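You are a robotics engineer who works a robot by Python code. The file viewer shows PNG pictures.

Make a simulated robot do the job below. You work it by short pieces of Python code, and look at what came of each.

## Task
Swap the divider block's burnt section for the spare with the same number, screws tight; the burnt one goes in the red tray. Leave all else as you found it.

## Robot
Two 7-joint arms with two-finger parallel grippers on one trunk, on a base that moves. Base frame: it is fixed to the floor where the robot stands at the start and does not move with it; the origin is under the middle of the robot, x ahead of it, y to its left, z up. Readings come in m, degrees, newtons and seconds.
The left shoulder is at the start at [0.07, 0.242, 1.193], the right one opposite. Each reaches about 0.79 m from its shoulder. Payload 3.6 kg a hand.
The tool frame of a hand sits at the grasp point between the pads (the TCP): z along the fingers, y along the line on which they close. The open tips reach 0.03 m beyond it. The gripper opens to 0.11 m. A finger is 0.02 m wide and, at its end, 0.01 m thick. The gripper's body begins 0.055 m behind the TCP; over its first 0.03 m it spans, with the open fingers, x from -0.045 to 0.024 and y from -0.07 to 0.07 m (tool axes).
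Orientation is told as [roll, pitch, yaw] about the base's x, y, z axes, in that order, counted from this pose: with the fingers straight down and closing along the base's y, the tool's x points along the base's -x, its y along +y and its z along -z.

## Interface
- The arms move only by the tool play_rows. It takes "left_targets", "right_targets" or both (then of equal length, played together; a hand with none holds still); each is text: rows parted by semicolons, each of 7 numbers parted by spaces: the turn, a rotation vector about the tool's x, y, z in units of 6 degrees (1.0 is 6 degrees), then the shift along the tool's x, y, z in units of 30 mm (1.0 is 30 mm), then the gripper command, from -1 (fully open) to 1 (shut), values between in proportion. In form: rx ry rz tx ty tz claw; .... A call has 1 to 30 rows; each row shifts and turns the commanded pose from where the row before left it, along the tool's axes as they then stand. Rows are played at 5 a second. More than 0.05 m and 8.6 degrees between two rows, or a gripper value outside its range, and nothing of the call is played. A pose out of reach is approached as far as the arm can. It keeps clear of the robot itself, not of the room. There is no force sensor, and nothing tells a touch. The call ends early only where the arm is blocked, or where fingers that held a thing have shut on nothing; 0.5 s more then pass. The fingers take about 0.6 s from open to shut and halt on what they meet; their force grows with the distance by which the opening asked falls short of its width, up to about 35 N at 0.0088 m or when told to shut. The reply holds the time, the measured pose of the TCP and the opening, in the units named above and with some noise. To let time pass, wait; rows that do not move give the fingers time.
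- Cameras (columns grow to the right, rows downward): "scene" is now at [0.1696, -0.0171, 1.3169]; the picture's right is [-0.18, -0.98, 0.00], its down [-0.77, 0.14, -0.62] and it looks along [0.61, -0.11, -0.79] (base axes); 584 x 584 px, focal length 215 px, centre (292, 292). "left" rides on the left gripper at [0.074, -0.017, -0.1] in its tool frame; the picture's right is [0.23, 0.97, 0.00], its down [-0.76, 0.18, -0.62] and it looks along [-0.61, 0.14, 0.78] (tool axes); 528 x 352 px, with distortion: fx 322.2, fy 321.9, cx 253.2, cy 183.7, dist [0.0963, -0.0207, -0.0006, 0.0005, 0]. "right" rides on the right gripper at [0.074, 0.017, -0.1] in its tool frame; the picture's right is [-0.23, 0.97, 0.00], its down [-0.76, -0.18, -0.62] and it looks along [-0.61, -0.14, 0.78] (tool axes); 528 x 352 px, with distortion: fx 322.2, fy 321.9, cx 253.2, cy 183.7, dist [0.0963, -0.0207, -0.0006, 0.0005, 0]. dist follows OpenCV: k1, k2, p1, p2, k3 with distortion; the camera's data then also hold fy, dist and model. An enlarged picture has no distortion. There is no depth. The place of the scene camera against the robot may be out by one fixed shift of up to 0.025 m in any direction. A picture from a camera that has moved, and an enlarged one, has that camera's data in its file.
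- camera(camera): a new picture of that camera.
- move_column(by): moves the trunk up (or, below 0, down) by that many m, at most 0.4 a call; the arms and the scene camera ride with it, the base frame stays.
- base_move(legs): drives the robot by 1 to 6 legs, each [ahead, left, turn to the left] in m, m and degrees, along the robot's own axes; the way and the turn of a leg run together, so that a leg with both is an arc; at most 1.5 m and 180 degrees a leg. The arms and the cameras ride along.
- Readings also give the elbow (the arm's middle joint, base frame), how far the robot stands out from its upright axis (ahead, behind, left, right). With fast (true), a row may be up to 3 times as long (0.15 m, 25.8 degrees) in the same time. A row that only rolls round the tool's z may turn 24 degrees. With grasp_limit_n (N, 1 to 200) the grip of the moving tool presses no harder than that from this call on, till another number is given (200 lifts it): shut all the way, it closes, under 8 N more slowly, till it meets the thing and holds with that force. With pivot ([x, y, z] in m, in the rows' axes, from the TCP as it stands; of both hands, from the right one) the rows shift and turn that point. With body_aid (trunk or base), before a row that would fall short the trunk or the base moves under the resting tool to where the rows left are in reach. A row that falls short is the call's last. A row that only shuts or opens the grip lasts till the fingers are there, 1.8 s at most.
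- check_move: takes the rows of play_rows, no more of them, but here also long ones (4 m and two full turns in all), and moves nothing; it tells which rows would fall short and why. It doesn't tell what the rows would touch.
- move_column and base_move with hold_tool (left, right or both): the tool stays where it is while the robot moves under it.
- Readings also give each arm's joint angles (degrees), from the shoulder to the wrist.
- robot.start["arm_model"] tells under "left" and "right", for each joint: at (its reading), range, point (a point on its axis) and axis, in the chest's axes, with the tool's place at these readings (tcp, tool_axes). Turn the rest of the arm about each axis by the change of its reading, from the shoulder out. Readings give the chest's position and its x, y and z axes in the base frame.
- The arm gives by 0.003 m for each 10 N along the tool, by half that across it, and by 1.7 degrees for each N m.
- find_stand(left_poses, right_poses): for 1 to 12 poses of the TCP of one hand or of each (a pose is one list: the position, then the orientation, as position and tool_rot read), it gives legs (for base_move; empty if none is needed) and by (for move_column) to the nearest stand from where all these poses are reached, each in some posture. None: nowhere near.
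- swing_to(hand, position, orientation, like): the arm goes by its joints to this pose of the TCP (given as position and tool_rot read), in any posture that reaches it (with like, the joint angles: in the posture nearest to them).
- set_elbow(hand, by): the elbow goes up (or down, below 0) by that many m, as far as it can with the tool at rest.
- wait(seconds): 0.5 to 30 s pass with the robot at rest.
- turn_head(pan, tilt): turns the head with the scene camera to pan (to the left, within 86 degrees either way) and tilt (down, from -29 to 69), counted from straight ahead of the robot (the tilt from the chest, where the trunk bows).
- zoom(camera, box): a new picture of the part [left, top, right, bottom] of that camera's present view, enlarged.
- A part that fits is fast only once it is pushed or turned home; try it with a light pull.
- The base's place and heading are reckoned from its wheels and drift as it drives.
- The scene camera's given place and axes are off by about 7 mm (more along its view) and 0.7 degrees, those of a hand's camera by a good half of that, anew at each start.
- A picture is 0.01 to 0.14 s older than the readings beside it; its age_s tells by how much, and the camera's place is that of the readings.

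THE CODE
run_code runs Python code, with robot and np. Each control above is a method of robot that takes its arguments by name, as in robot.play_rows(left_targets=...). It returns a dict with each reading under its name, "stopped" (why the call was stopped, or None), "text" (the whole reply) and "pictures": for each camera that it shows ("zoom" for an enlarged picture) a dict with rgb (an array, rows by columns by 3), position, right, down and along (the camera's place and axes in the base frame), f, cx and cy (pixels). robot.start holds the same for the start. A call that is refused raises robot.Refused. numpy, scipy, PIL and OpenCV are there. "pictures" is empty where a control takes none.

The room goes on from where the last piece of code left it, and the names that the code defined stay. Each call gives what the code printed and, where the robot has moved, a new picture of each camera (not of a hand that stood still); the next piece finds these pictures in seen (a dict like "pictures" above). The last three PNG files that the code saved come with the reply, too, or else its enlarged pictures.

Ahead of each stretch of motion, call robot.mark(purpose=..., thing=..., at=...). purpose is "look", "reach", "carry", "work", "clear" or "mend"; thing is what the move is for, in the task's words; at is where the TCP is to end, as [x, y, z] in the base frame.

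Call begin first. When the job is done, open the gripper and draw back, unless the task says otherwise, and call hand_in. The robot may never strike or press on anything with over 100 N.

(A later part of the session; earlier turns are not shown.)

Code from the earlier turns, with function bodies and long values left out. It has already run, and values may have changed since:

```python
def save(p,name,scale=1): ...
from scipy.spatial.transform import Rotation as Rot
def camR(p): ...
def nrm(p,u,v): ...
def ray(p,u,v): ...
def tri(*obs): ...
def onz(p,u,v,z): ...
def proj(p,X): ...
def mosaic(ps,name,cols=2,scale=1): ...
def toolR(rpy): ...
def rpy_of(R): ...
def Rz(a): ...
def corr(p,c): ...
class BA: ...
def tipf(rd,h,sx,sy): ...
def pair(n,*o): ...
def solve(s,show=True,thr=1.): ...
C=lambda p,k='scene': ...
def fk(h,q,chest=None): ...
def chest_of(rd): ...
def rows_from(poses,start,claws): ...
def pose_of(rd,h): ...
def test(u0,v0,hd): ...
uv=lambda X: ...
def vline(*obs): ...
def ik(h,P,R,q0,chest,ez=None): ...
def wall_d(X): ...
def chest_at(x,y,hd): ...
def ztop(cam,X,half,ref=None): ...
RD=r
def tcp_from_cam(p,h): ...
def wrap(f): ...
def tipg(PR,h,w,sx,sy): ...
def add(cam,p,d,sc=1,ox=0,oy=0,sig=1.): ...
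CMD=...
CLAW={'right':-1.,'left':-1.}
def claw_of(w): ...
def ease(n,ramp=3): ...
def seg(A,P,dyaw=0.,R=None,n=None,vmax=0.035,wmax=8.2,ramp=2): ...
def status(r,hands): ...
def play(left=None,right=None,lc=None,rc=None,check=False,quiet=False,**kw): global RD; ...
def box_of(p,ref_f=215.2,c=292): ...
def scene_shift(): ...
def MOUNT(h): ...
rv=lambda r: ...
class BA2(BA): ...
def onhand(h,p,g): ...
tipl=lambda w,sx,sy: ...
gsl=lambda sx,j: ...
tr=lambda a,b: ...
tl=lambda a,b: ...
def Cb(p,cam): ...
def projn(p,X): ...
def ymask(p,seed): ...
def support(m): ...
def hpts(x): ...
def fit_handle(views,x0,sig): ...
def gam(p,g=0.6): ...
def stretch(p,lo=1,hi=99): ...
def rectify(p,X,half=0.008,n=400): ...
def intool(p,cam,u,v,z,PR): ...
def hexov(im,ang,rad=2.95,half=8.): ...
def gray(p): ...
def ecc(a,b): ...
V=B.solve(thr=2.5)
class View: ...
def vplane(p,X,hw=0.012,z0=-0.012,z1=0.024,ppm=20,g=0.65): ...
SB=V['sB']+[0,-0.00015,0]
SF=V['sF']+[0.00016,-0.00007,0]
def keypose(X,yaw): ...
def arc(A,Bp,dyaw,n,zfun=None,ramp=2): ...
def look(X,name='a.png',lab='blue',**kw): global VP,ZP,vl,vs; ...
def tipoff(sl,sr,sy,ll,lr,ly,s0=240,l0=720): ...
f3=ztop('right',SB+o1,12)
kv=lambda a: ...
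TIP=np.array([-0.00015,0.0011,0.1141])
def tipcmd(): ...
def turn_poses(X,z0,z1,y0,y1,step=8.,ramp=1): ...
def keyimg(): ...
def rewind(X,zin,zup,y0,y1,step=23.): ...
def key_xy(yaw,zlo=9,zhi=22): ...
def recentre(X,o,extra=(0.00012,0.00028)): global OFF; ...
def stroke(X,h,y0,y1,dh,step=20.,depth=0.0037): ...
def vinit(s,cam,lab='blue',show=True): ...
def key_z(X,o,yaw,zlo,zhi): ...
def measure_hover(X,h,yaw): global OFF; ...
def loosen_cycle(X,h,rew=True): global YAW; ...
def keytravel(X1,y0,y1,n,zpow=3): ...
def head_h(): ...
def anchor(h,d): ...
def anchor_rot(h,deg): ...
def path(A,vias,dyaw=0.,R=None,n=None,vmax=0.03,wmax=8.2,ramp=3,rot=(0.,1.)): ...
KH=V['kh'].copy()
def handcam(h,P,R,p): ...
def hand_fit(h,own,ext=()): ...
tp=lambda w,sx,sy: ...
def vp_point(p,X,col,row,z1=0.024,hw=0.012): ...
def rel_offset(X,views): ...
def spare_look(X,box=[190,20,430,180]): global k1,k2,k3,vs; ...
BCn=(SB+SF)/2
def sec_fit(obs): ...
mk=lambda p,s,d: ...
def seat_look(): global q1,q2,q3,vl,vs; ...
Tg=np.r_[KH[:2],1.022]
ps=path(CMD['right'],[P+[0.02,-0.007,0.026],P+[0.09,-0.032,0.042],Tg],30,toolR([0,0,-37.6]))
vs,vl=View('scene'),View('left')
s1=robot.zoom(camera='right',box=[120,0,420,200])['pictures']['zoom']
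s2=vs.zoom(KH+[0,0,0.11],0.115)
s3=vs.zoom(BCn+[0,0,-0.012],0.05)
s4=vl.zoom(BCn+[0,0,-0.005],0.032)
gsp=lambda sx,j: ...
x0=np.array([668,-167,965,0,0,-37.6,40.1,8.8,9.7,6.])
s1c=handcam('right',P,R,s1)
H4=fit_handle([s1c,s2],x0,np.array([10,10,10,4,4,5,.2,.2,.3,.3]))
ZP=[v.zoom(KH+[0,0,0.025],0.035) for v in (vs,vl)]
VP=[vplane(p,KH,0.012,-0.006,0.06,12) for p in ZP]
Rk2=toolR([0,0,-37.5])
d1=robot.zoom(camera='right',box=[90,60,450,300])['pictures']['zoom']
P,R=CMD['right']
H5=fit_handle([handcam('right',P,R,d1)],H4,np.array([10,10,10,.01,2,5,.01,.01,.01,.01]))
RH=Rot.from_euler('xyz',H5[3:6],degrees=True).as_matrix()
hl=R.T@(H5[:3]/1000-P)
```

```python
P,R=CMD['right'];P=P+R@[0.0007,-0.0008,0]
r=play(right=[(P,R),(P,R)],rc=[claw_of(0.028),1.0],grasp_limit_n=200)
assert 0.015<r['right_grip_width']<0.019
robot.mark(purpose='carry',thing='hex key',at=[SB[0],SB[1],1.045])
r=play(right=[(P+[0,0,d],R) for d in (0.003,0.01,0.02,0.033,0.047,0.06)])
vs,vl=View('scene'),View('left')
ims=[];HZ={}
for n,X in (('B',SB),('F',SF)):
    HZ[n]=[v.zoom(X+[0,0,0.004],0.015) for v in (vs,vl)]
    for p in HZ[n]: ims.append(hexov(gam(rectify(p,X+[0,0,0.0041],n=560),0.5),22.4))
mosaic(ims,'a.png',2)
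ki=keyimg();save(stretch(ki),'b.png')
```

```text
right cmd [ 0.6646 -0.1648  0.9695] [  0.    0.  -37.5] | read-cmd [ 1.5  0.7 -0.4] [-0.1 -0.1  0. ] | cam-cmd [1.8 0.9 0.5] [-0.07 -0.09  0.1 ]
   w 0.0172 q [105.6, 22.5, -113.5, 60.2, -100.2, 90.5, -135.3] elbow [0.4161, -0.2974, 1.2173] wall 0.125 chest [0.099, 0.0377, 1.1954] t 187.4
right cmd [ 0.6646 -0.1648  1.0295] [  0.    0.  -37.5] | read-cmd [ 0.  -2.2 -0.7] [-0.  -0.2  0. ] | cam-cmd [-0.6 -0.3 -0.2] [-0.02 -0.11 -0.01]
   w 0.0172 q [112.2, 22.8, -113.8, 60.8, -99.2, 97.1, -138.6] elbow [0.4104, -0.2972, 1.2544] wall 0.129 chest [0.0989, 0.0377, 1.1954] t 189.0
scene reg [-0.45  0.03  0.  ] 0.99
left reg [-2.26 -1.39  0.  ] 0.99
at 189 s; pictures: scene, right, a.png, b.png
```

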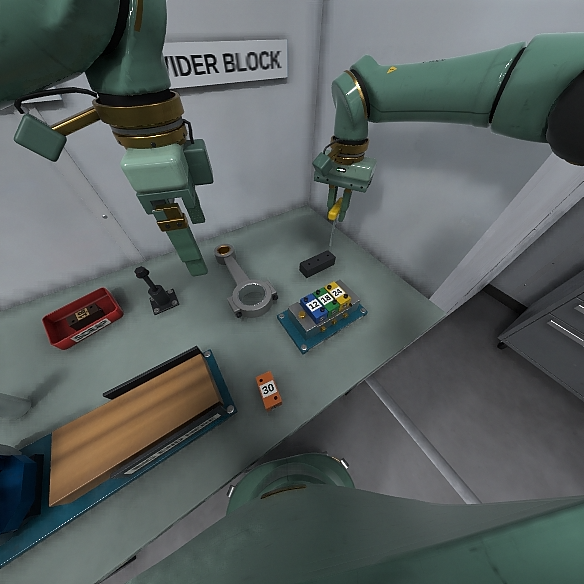

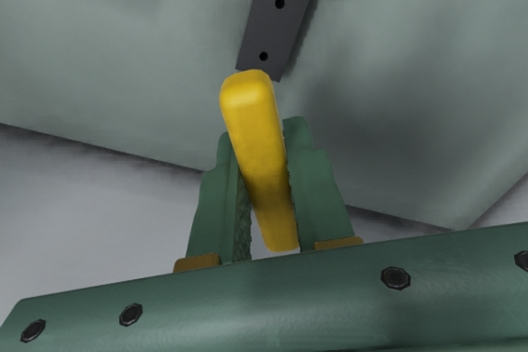

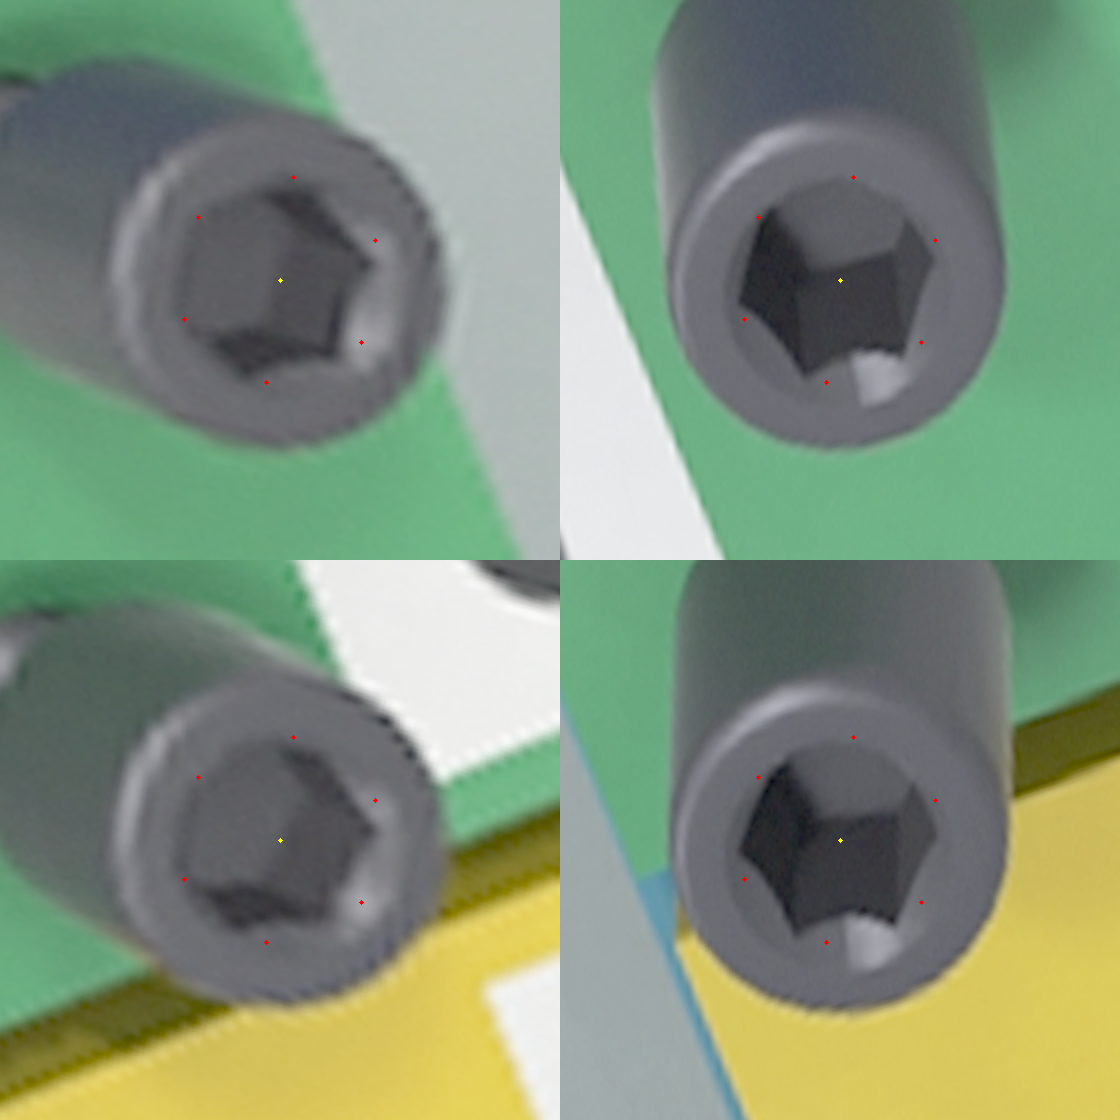

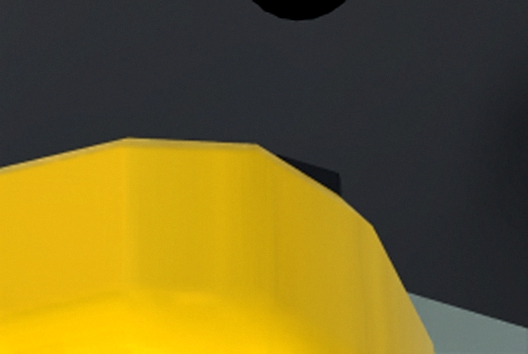

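```python
def tip_from_own(ki,u,v,z=0.1141,ang=60):
    q=handcam('right',np.zeros(3),np.eye(3),ki);o,d=ray(q,u,v);X=o+d*(z-o[2])/d[2]
    return X-0.00287*np.array([np.cos(np.radians(ang)),np.sin(np.radians(ang)),0])
print(tip_from_own(f3,348,162)*1000,tip_from_own(ki,340,173)*1000)
TIP=TIP+tip_from_own(ki,340,173)-tip_from_own(f3,348,162);print(TIP*1000);KI1=ki
anchor_rot('right',[0,-0.1,0])
OFF=np.zeros(3);YB=12.6;YF=4.7
T=keypose(SB+[0,0,0.0085],YB);P0=CMD['right'][0]
ps=path(CMD['right'],[P0+[-0.025,0.012,0.024],P0+[-0.09,0.043,0.038],T[0]+[0.014,-0.007,0.012],T[0]],YB+37.5,T[1]);ps.append(ps[-1])
r=play(right=ps);YAW=YB
BIAS=np.array([0.03,0.1]);HROW=566;HEXP=4.
look(SB);o=key_xy(YAW,14,23);o[2]=key_z(SB,o,YAW,0.005,0.012);print(o*1000,head_h())
```

```text
[ -0.105    1.1205 114.1   ] [  0.7425   0.9327 114.1   ]
[  0.6975   0.9122 114.1   ]
right cmd [ 0.5048 -0.0879  1.0508] [ 0.   0.  12.6] | read-cmd [ 0.6  0.8 -1.3] [-0.2  0.2 -0.2] | cam-cmd [-0.3  0.7 -0.3] [-0.07 -0.06 -0.12]
   w 0.0172 q [121.0, 31.5, -109.9, 106.6, -100.9, 93.0, -150.5] elbow [0.382, -0.3433, 1.2932] wall 0.125 chest [0.099, 0.0377, 1.1954] t 191.6
scene reg [-0.43 -0.    0.  ] 0.99
left reg [-2.25 -1.38  0.  ] 0.99
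[-0.0058 -0.9877  8.55  ] 4.05
at 192 s; pictures: scene, right, a.png
```

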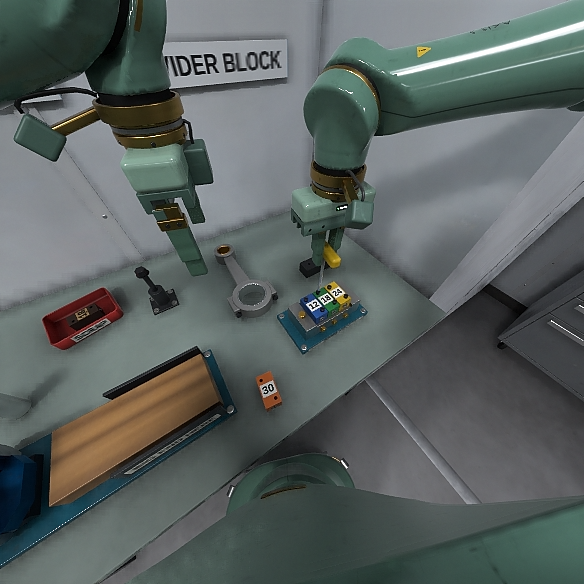

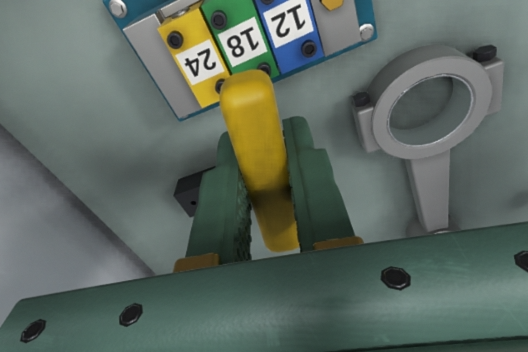

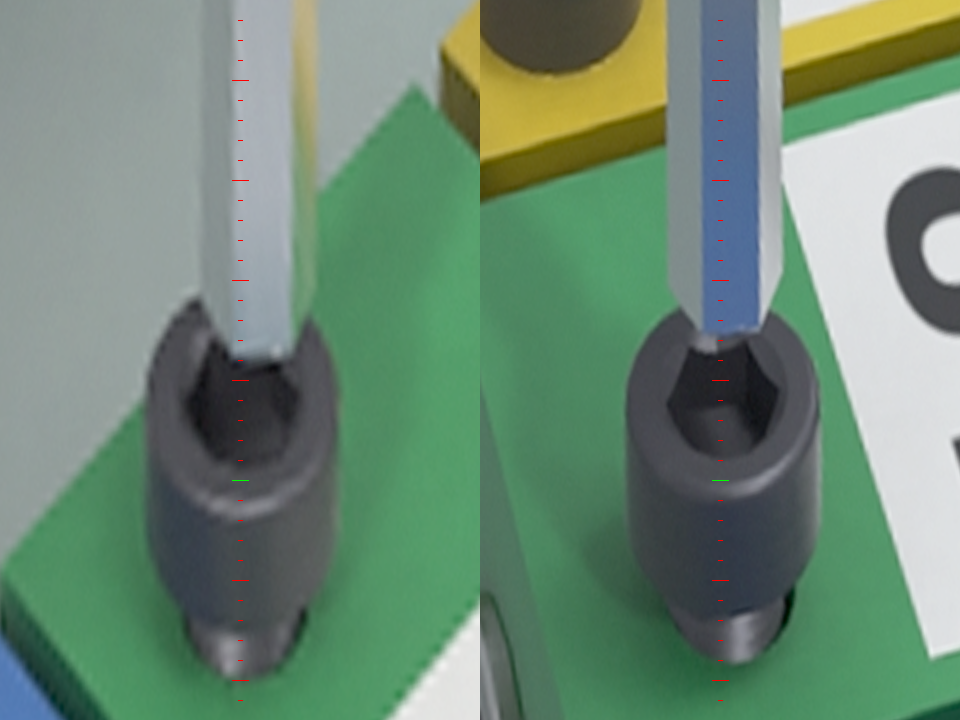

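```python
robot.mark(purpose='work',thing='back screw of the new section',at=list(keypose(SB+[0,0,0.0003],YB)[0]))
anchor('right',(SB+o-tipcmd())*[0.85,0.85,1])
r=play(right=stroke(SB,0.004,YB,YB-300,-0.00083,depth=0.004)[:5])
look(SB);print(head_h(),key_xy(YAW,14,23)*1000)
```

```text
right cmd [ 0.5048 -0.0879  1.0423] [ 0.   0.  12.6] | read-cmd [ 1.8 -0.   0.8] [-0.2  0.3 -0.2] | cam-cmd [0.8 1.8 0.6] [-0.1   0.21 -0.18]
   w 0.0172 q [120.0, 31.3, -110.2, 106.4, -101.4, 92.3, -150.1] elbow [0.3829, -0.343, 1.2897] wall 0.124 chest [0.0987, 0.0378, 1.1955] t 192.8
scene reg [-0.31 -0.05  0.  ] 0.99
left reg [-2.09 -1.34  0.  ] 0.99
4.05 [ 0.2975 -0.2205  0.    ]
at 193 s; pictures: scene, right, a.png
```

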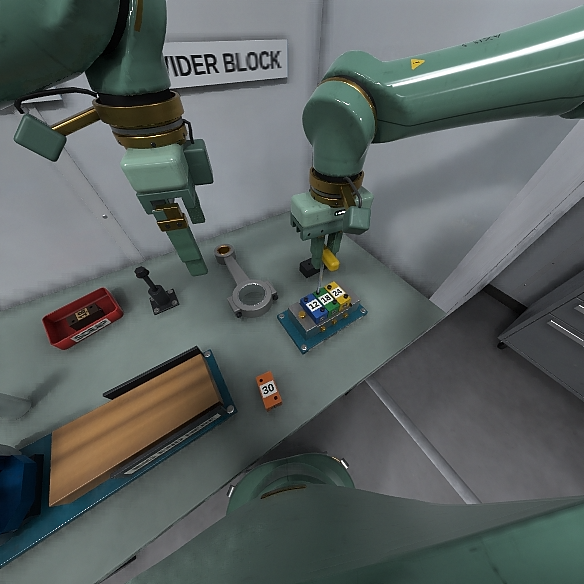

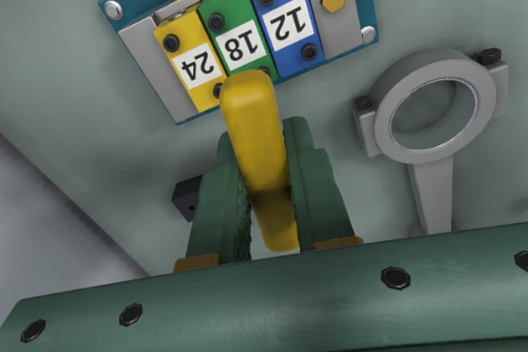

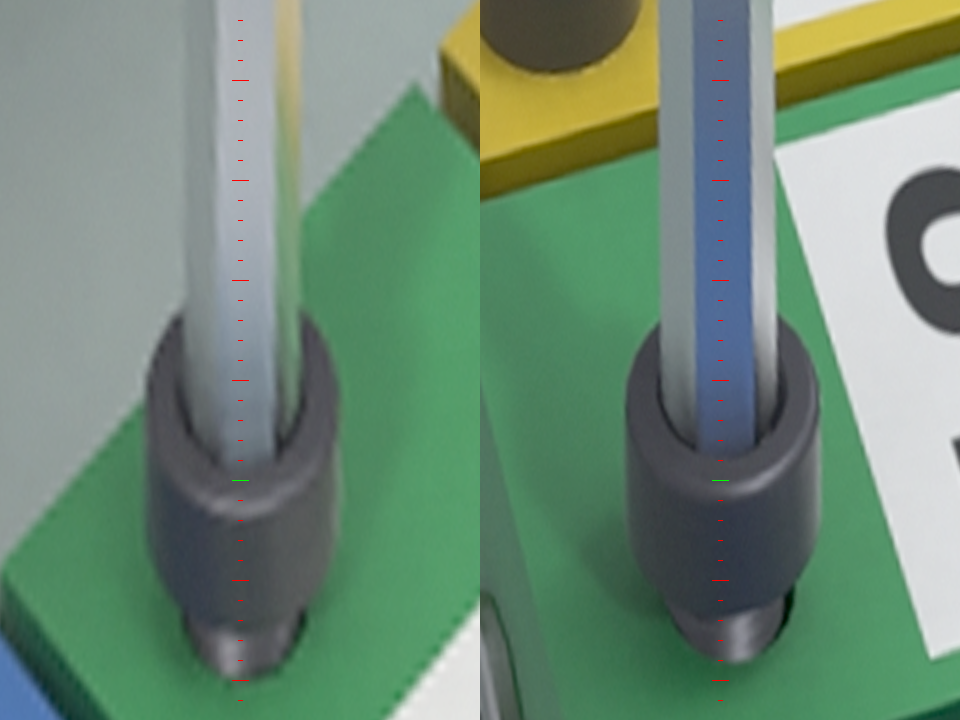

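```python
r=play(right=turn_poses(SB,-0.0003,-0.0011,YB,YB-300,18.,3));YAW=YB-300
HEXP=3.6;look(SB);print(head_h(),key_xy(YAW,14,23)*1000)
```

```text
right cmd [ 0.505  -0.0867  1.0412] [ 0.   0.  72.6] | read-cmd [1.2 1.2 0.4] [-0.1  0.3 -0. ] | cam-cmd [-0.6  1.3 -1. ] [-0.06  0.36  0.05]
   w 0.0172 q [99.3, 33.4, -84.8, 106.3, -126.5, 117.5, 140.9] elbow [0.3916, -0.3521, 1.2009] wall 0.113 chest [0.0989, 0.039, 1.1957] t 197.3
scene reg [-0.39  0.03  0.  ] 0.99
left reg [-2.09 -1.3   0.  ] 0.98
3.25 [ 0.2138 -0.1333  0.    ]
at 197 s; pictures: scene, right, a.png
```

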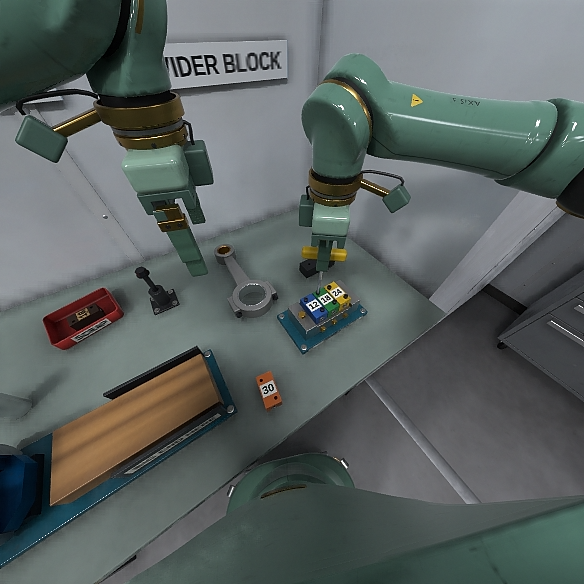

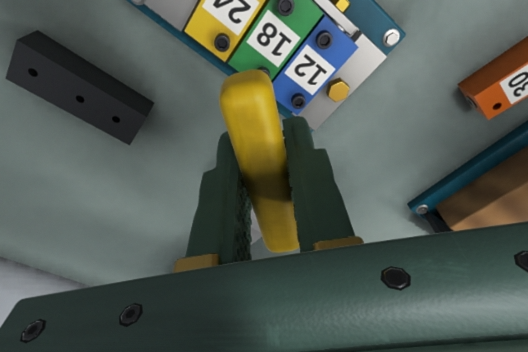

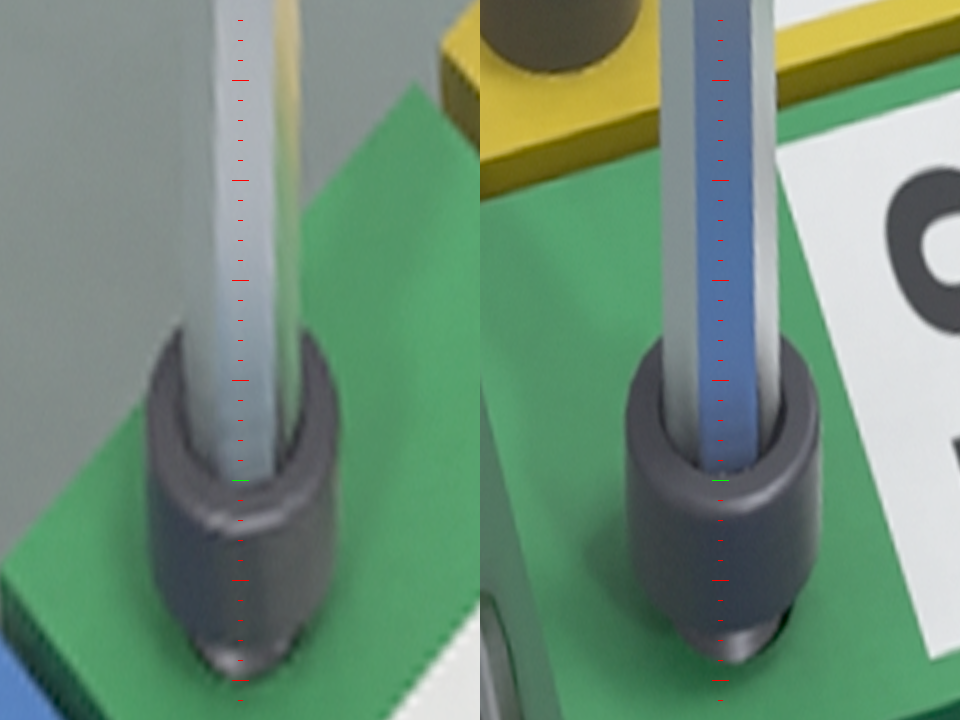

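```python
def hover2(X,h,yaw):
    global OFF,HEXP
    HEXP=h*1000
    look(X);o=key_xy(yaw,h*1000+9,23);o[2]=key_z(X,o,yaw,h+0.0005,h+0.0065);h0=head_h()
    print('hover',(o*1000).round(2),'head',h0)
    assert np.linalg.norm(o[:2])<0.0025 and abs(h0-h*1000)<0.35 and abs(o[2]-(tipcmd()-X)[2])<0.0022
    anchor('right',(X+o-tipcmd())*[0.9,0.9,1])
def tighten_cycle(X,h,y0,rew=True):
    global YAW,HEXP
    if rew:
        r=play(right=rewind(X,(tipcmd()-X)[2],h+0.003,YAW,y0+0.7),quiet=True);YAW=y0+0.7
        assert not r['stopped']
    hover2(X,h,YAW);pre=list(VP)
    r=play(right=stroke(X,h,YAW,y0-300,-0.00083),quiet=True);YAW=y0-300
    assert not r['stopped']
    look(X);h1=head_h();print('after',h1,'w',r['right_grip_width'],'rot',r['right_tool_rot'],'J7',r['right_joint angles'][6],'wall',round(wall_d(np.array(r['right_elbow'])),3))
    mosaic(pre+VP,'a.png',4,0.75)
    return h1/1000
h=0.00325
for i in range(3):
    h1=tighten_cycle(SB,h,YB);drop=h-h1;h=h1
    if not 0.00065<drop<0.001: break
hB_=h;print(i,h)
```

```text
scene reg [-0.49  0.04  0.  ] 0.99
left reg [-2.31 -1.3   0.  ] 0.98
hover [ 0.15 -0.21  7.15] head 3.2
scene reg [-0.61 -0.    0.  ] 0.99
left reg [-2.29 -1.44  0.  ] 0.99
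after 2.4 w 0.0172 rot [0.3, 0.1, 72.4] J7 141.3 wall 0.109
scene reg [-0.46  0.02  0.  ] 0.99
left reg [-2.17 -1.35  0.  ] 0.99
hover [ 0.64 -0.87  5.35] head 2.35
scene reg [-0.47 -0.04  0.  ] 0.99
left reg [-2.17 -1.46  0.  ] 0.99
after 1.55 w 0.0172 rot [0.0, 0.3, 72.8] J7 140.4 wall 0.111
scene reg [-0.49  0.01  0.  ] 0.99
left reg [-2.18 -1.37  0.  ] 0.99
hover [-1.49  0.3   3.9 ] head 1.5
scene reg [-0.4  -0.06  0.  ] 0.99
left reg [-2.15 -1.33  0.  ] 0.98
after 0.7 w 0.0172 rot [0.1, 0.1, 72.6] J7 140.9 wall 0.107
2 0.0007
at 225 s; pictures: scene, a.png
```

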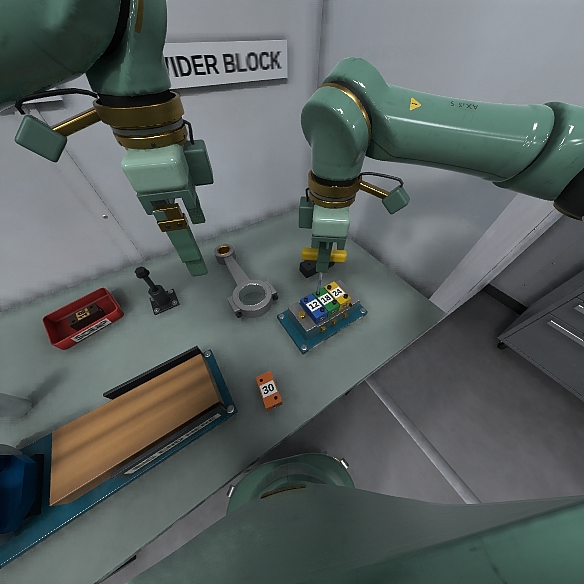

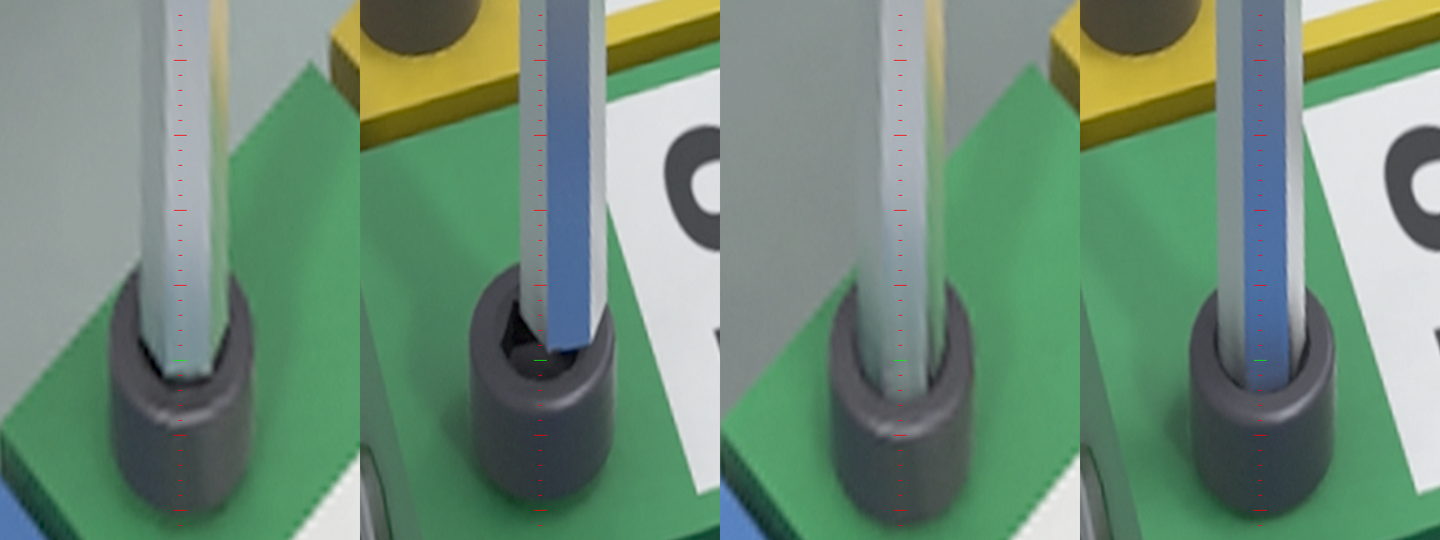

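```python
robot.mark(purpose='work',thing='front screw of the new section',at=list(keypose(SF+[0,0,0.0003],YF)[0]))
def hop(X0,X1,ztop,z1,y0,y1):
    z=(tipcmd()-X0)[2]
    ps=[keypose(X0+[0,0,z+(ztop-z)*s],y0) for s in (0.25,0.6,0.9)]
    for s in ease(16,2): ps.append(keypose(X0+(X1-X0)*s+[0,0,ztop+(z1-ztop)*s**3],y0+(y1-y0)*s))
    return ps
r=play(right=hop(SB,SF,0.010,0.008,YAW,YF),fast=True);YAW=YF
BIAS=np.array([0.,0.]);HROW=556
hover2(SF,0.004,YAW);pre=list(VP)
r=play(right=stroke(SF,0.004,YF,YF-300,-0.00083,depth=0.004)[:5])
look(SF);print(head_h(),key_xy(YAW,14,23)*1000);mosaic(pre+VP,'a.png',4,0.75)
```

```text
right cmd [ 0.474  -0.1157  1.0503] [0.  0.  4.7] | read-cmd [1.5 1.  0.3] [-0.3 -0.   0.2] | cam-cmd [ 1.9  2.3 -1.5] [-0.25 -0.06  0.39]
   w 0.0172 q [121.9, 38.1, -109.8, 115.5, -103.2, 93.9, -140.8] elbow [0.3618, -0.3723, 1.29] wall 0.137 chest [0.0992, 0.0388, 1.1953] t 229.0
scene reg [-0.4   0.01  0.  ] 0.99
left reg [-2.19 -1.31  0.  ] 0.99
hover [ 0.92 -0.57  7.9 ] head 4.05
right cmd [ 0.474  -0.1157  1.0423] [0.  0.  4.7] | read-cmd [ 0.1  3.  -0.5] [-0.4 -0.2  0.1] | cam-cmd [-1.1  2.3 -0.3] [-0.39 -0.11  0.09]
   w 0.0172 q [121.1, 38.1, -110.1, 116.0, -104.0, 93.1, -139.6] elbow [0.3619, -0.3737, 1.2854] wall 0.136 chest [0.099, 0.0389, 1.1954] t 230.2
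scene reg [-0.36  0.01  0.  ] 0.99
left reg [-2.1  -1.35  0.  ] 0.99
4.05 [-0.0504 -0.0291  0.    ]
at 230 s; pictures: scene, right, a.png
```

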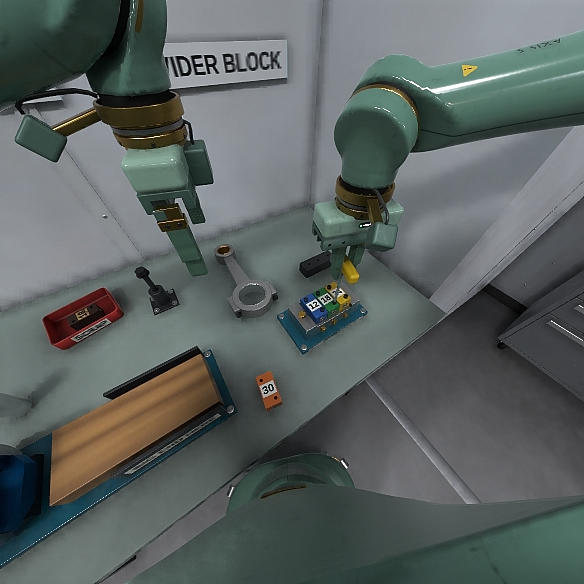

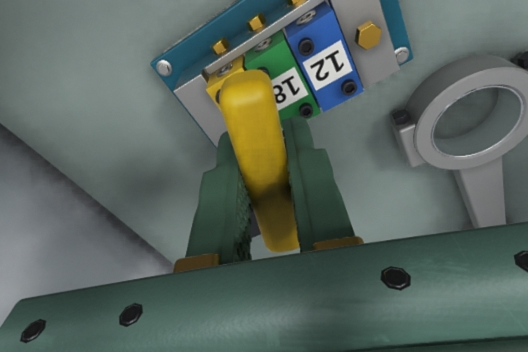

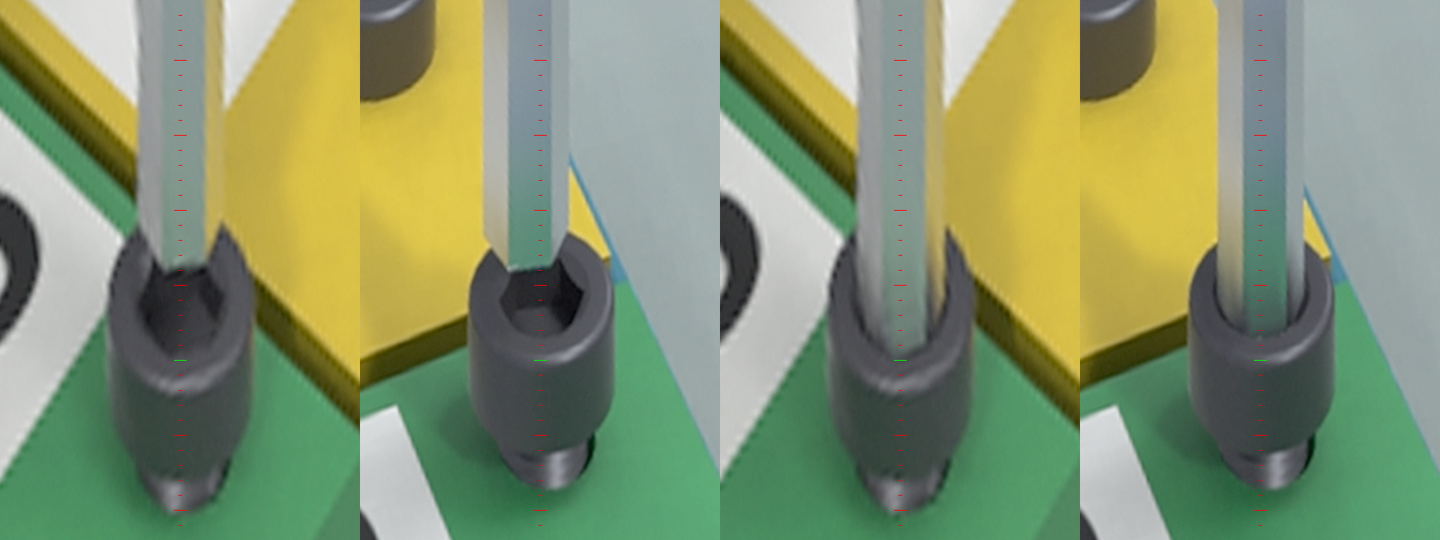

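```python
r=play(right=turn_poses(SF,-0.0003,-0.0011,YF,YF-300,18.,3));YAW=YF-300
HEXP=3.6;look(SF);h=head_h()/1000;print(h)
assert 0.003<h<0.0035
for i in range(3):
    h1=tighten_cycle(SF,h,YF);drop=h-h1;h=h1
    if not 0.00065<drop<0.001: break
hF_=h;print(i,h)
```

```text
right cmd [ 0.4743 -0.1146  1.0412] [ 0.   0.  64.7] | read-cmd [-0.4  2.2 -1. ] [-0.3  0.   0. ] | cam-cmd [ 0.1  2.  -0.5] [-0.34  0.03 -0.01]
   w 0.0172 q [97.5, 39.9, -82.2, 115.7, -128.1, 120.1, 150.2] elbow [0.3737, -0.3801, 1.1941] wall 0.124 chest [0.0988, 0.039, 1.1957] t 234.6
scene reg [-0.53  0.06  0.  ] 0.98
left reg [-2.22 -1.4   0.  ] 0.99
0.0032
scene reg [-0.46  0.03  0.  ] 0.99
left reg [-2.3  -1.31  0.  ] 0.98
hover [0.16 0.51 5.4 ] head 3.25
scene reg [-0.45 -0.25  0.  ] 0.99
left reg [-2.19 -1.61  0.  ] 0.99
after 2.4 w 0.0172 rot [0.0, 0.1, 64.7] J7 149.7 wall 0.125
scene reg [-0.47  0.06  0.  ] 0.99
left reg [-2.17 -1.24  0.  ] 0.99
hover [-0.77  0.35  5.95] head 2.4
scene reg [-0.41  0.    0.  ] 0.99
left reg [-2.06 -1.34  0.  ] 0.99
after 1.6 w 0.0172 rot [0.1, 0.4, 65.0] J7 148.9 wall 0.118
scene reg [-0.45  0.08  0.  ] 0.99
left reg [-2.23 -1.38  0.  ] 0.99
hover [-0.9  -0.12  4.2 ] head 1.55
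scene reg [-0.36  0.09  0.  ] 0.98
left reg [-1.34 -0.11  0.  ] 0.98
after 0.65 w 0.0172 rot [0.2, 0.2, 64.8] J7 149.0 wall 0.122
2 0.00065
at 262 s; pictures: scene, right, a.png
```

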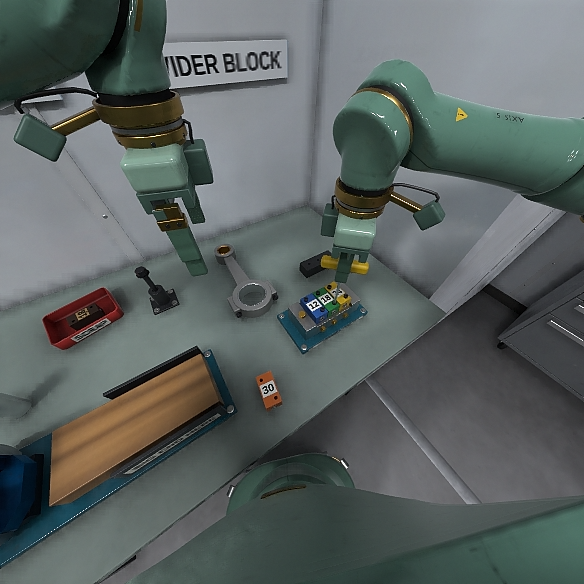

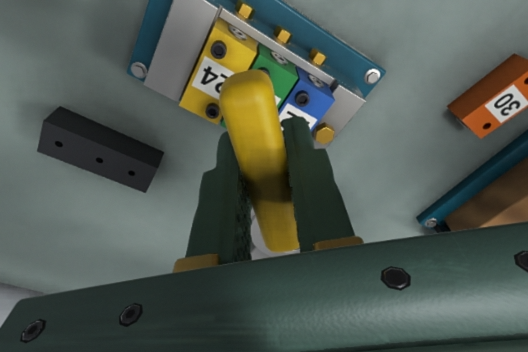

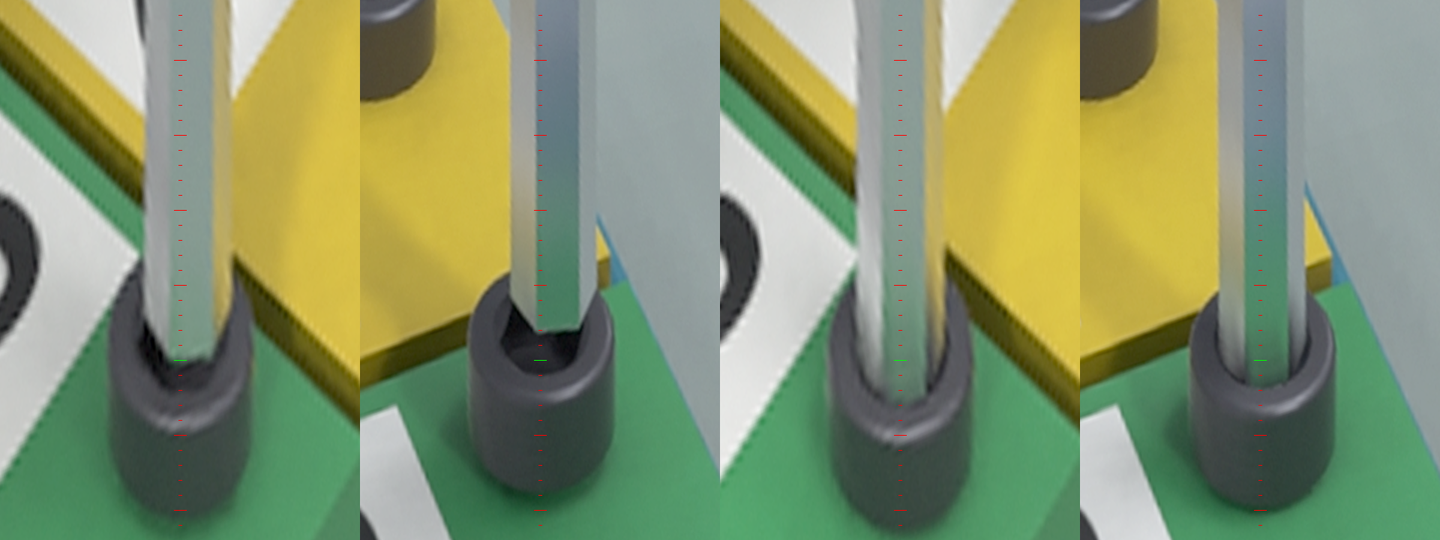

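```python
def handle_shift():
    k=keyimg();m=lambda p:((p['rgb'][...,0].astype(float)-p['rgb'][...,2])>45)
    a,b=m(KI1),m(k)
    ra=np.mean([np.nonzero(a[y,:500])[0].max() for y in range(290,345,5)]);rb=np.mean([np.argmin(b[y,200:])+199 for y in range(290,345,5)])
    return round(rb-ra,1),k
def torque_report(r):
    lag=(r['right_tool_rot'][2]-YAW+180)%360-180;p=robot.camera(camera='right')['pictures']['right'];l2=(rpy_of(tcp_from_cam(p,'right')[1])[2]-YAW+180)%360-180
    hs,k=handle_shift();print('yaw',round(YAW,1),'lag',round(lag,2),round(l2,2),'w',r['right_grip_width'],'handle px',hs,r['stopped']);return lag,r['right_grip_width'],hs
r=play(right=rewind(SF,(tipcmd()-SF)[2],hF_+0.003,YAW,YF+0.7),quiet=True);YAW=YF+0.7
hover2(SF,hF_,YAW)
r=play(right=stroke(SF,hF_,YAW,YF-190,-0.0006,depth=0.004));YAW=YF-190
lag,w,hs=torque_report(r)
look(SF);print(head_h())
```

```text
scene reg [-0.45  0.07  0.  ] 0.99
left reg [0.05 1.1  0.  ] 0.98
hover [ 0.02 -0.13  2.85] head 0.8
right cmd [ 0.4726 -0.1139  1.0384] [  0.    0.  174.7] | read-cmd [-0.4  0.3  0. ] [-0.4  0.2  0. ] | cam-cmd [-0.4  0.1  1.2] [-0.41  0.22  0.15]
   w 0.0172 q [106.4, 40.2, -93.4, 115.9, -118.1, 108.7, 45.6] elbow [0.3735, -0.3821, 1.2313] wall 0.124 chest [0.0994, 0.0382, 1.1971] t 269.9
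yaw -185.3 lag 0.0 0.15 w 0.0172 handle px -6.0 None
scene reg [-0.53  0.08  0.  ] 0.98
left reg [-0.05  1.03  0.  ] 0.99
0.25
at 270 s; pictures: scene, right, a.png
```

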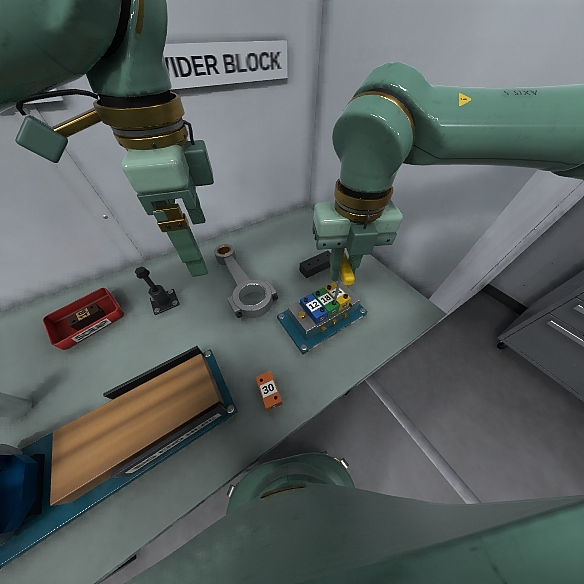

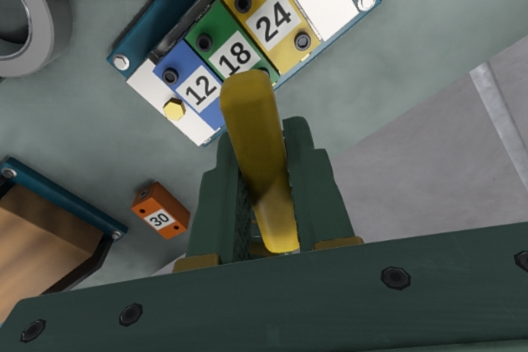

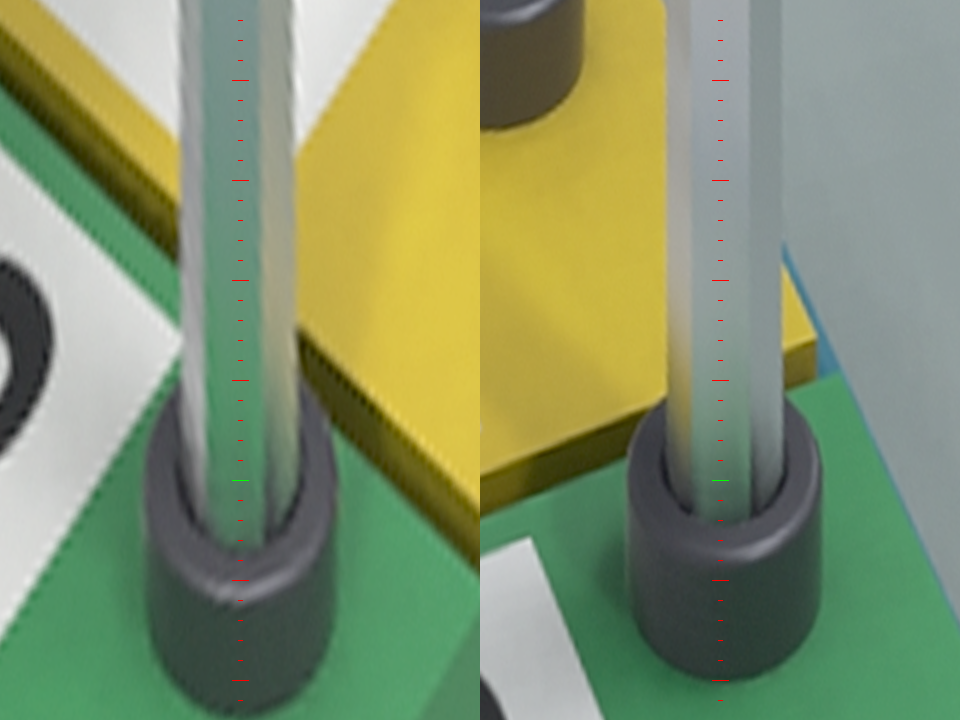

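```python
def nudge(X,da,z=-0.0043):
    global YAW
    r=play(right=[keypose(X+[0,0,z],YAW-da*s) for s in (0.5,1.)],quiet=True);YAW-=da
    return torque_report(r)
for i in range(9):
    lag,w,hs=nudge(SF,12)
    if lag>0.55 or w>0.0176 or abs(hs+6)>25: break
look(SF);print(head_h());status(RD,['right'])
```

```text
yaw -197.3 lag 0.2 0.15 w 0.0172 handle px -4.5 None
yaw -209.3 lag 0.2 0.15 w 0.0172 handle px -9.4 None
yaw -221.3 lag 0.2 0.24 w 0.0172 handle px -7.7 None
yaw -233.3 lag 0.2 0.2 w 0.0172 handle px -17.3 None
yaw -245.3 lag 0.4 0.46 w 0.0172 handle px -4.4 None
yaw -257.3 lag 0.7 0.65 w 0.0172 handle px -3.7 None
scene reg [-0.43  0.04  0.  ] 0.99
left reg [0.1  1.12 0.  ] 0.98
0.15
right cmd [ 0.4739 -0.114   1.038 ] [  0.    0.  102.7] | read-cmd [-0.2  0.9  1. ] [-0.1  0.2  0.7] | cam-cmd [0.3 1.2 1.5] [-0.24  0.19  0.65]
   w 0.0172 q [98.7, 40.1, -84.4, 115.7, -126.2, 117.5, 112.8] elbow [0.3739, -0.3806, 1.201] wall 0.124 chest [0.0992, 0.0383, 1.1971] t 274.5
at 274 s; pictures: scene, right, a.png
```

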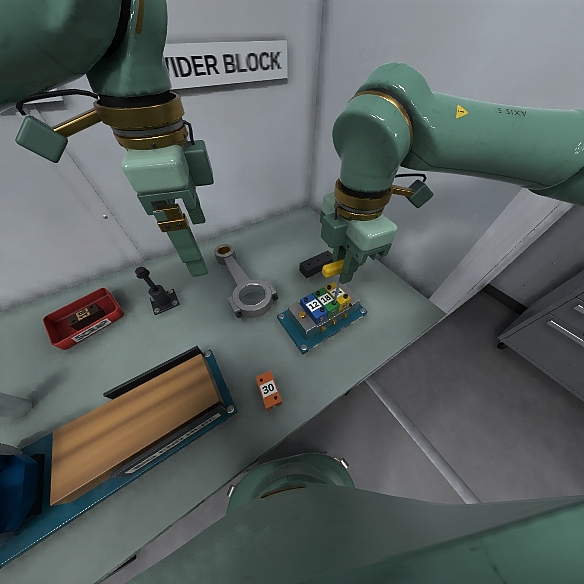

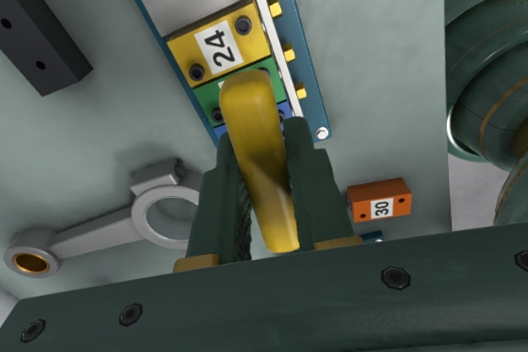

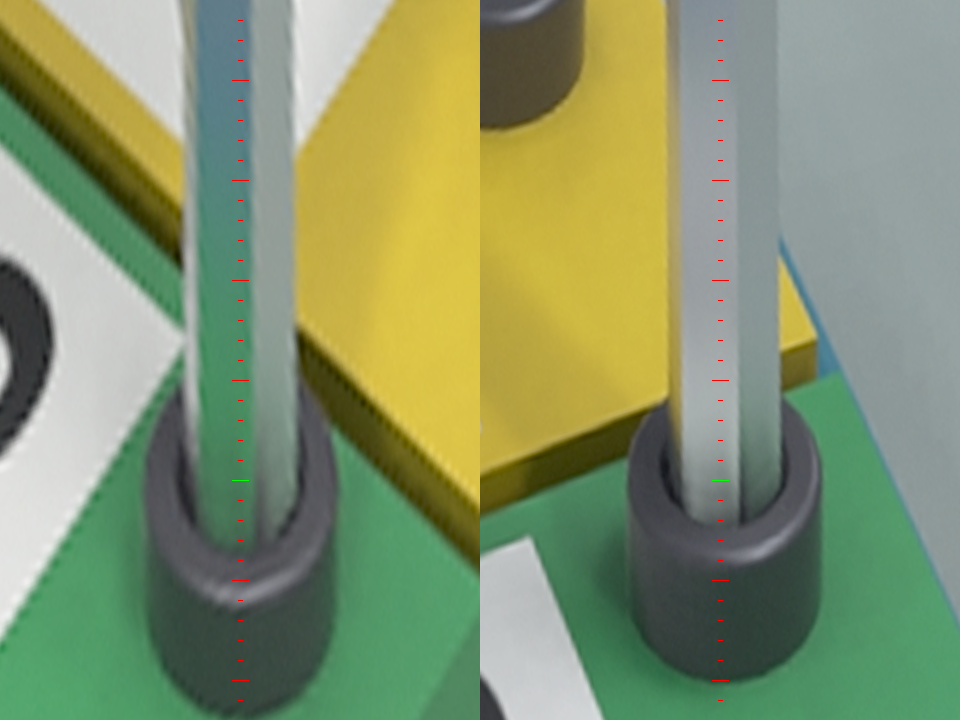

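```python
for i in range(4):
    lag,w,hs=nudge(SF,8)
    if lag>1.35 or w>0.0177 or abs(hs+6)>40: break
look(SF);print(head_h());status(RD,['right'])
```

```text
yaw -265.3 lag 0.5 0.57 w 0.0172 handle px -5.7 None
yaw -273.3 lag 0.9 0.88 w 0.0172 handle px -9.7 None
yaw -281.3 lag 1.3 1.17 w 0.0172 handle px -14.5 None
yaw -289.3 lag 1.2 1.2 w 0.0172 handle px -20.2 None
scene reg [-0.42  0.04  0.  ] 0.99
left reg [0.11 1.01 0.  ] 0.99
0.1
right cmd [ 0.4743 -0.1145  1.038 ] [ 0.   0.  70.7] | read-cmd [-0.9  1.3  0.9] [-0.4  0.   1.2] | cam-cmd [-1.1  1.1  0.7] [-0.36 -0.01  1.2 ]
   w 0.0172 q [96.4, 39.8, -81.3, 115.9, -129.3, 121.0, 142.7] elbow [0.377, -0.3798, 1.1893] wall 0.121 chest [0.1, 0.0367, 1.1956] t 277.3
at 277 s; pictures: scene, right, a.png
```

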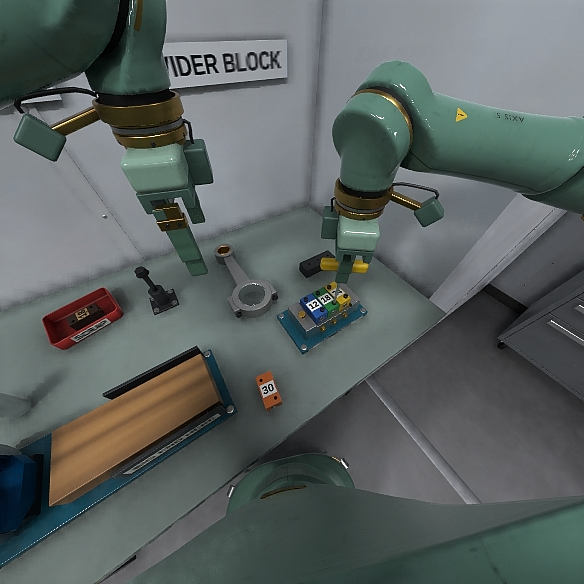

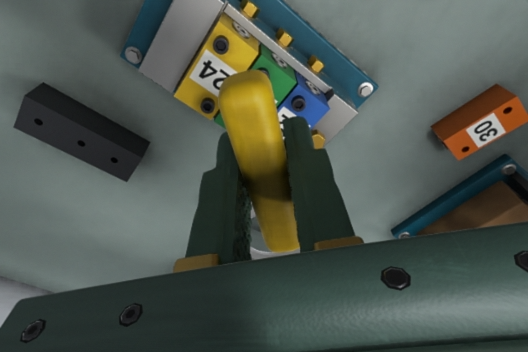

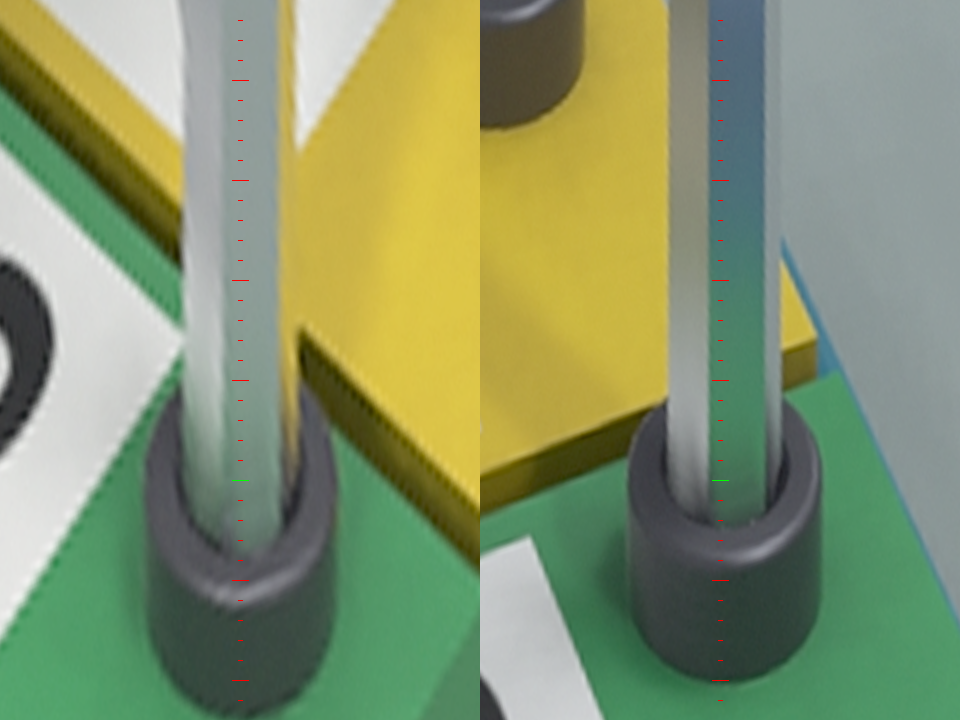

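```python
for i in range(3):
    lag,w,hs=nudge(SF,8)
    if lag>2.0 or w>0.0178 or abs(hs+6)>70: break
look(SF);print(head_h());status(RD,['right'])
```

```text
yaw -297.3 lag 1.6 1.47 w 0.0173 handle px -26.5 None
yaw -305.3 lag 1.6 1.48 w 0.0173 handle px -34.3 None
yaw -313.3 lag 1.9 1.87 w 0.0174 handle px -41.4 None
scene reg [-0.61  0.1   0.  ] 0.98
left reg [-0.2   1.08  0.  ] 0.99
0.1
right cmd [ 0.4743 -0.115   1.038 ] [ 0.   0.  46.7] | read-cmd [0.8 0.5 0.4] [-0.1  0.1  1.9] | cam-cmd [-1.4  1.   0.3] [-0.17 -0.01  1.87]
   w 0.0174 q [93.4, 39.8, -77.6, 116.1, -132.7, 124.5, 163.8] elbow [0.3755, -0.3826, 1.1768] wall 0.122 chest [0.1003, 0.039, 1.1945] t 279.7
at 280 s; pictures: scene, right, a.png
```

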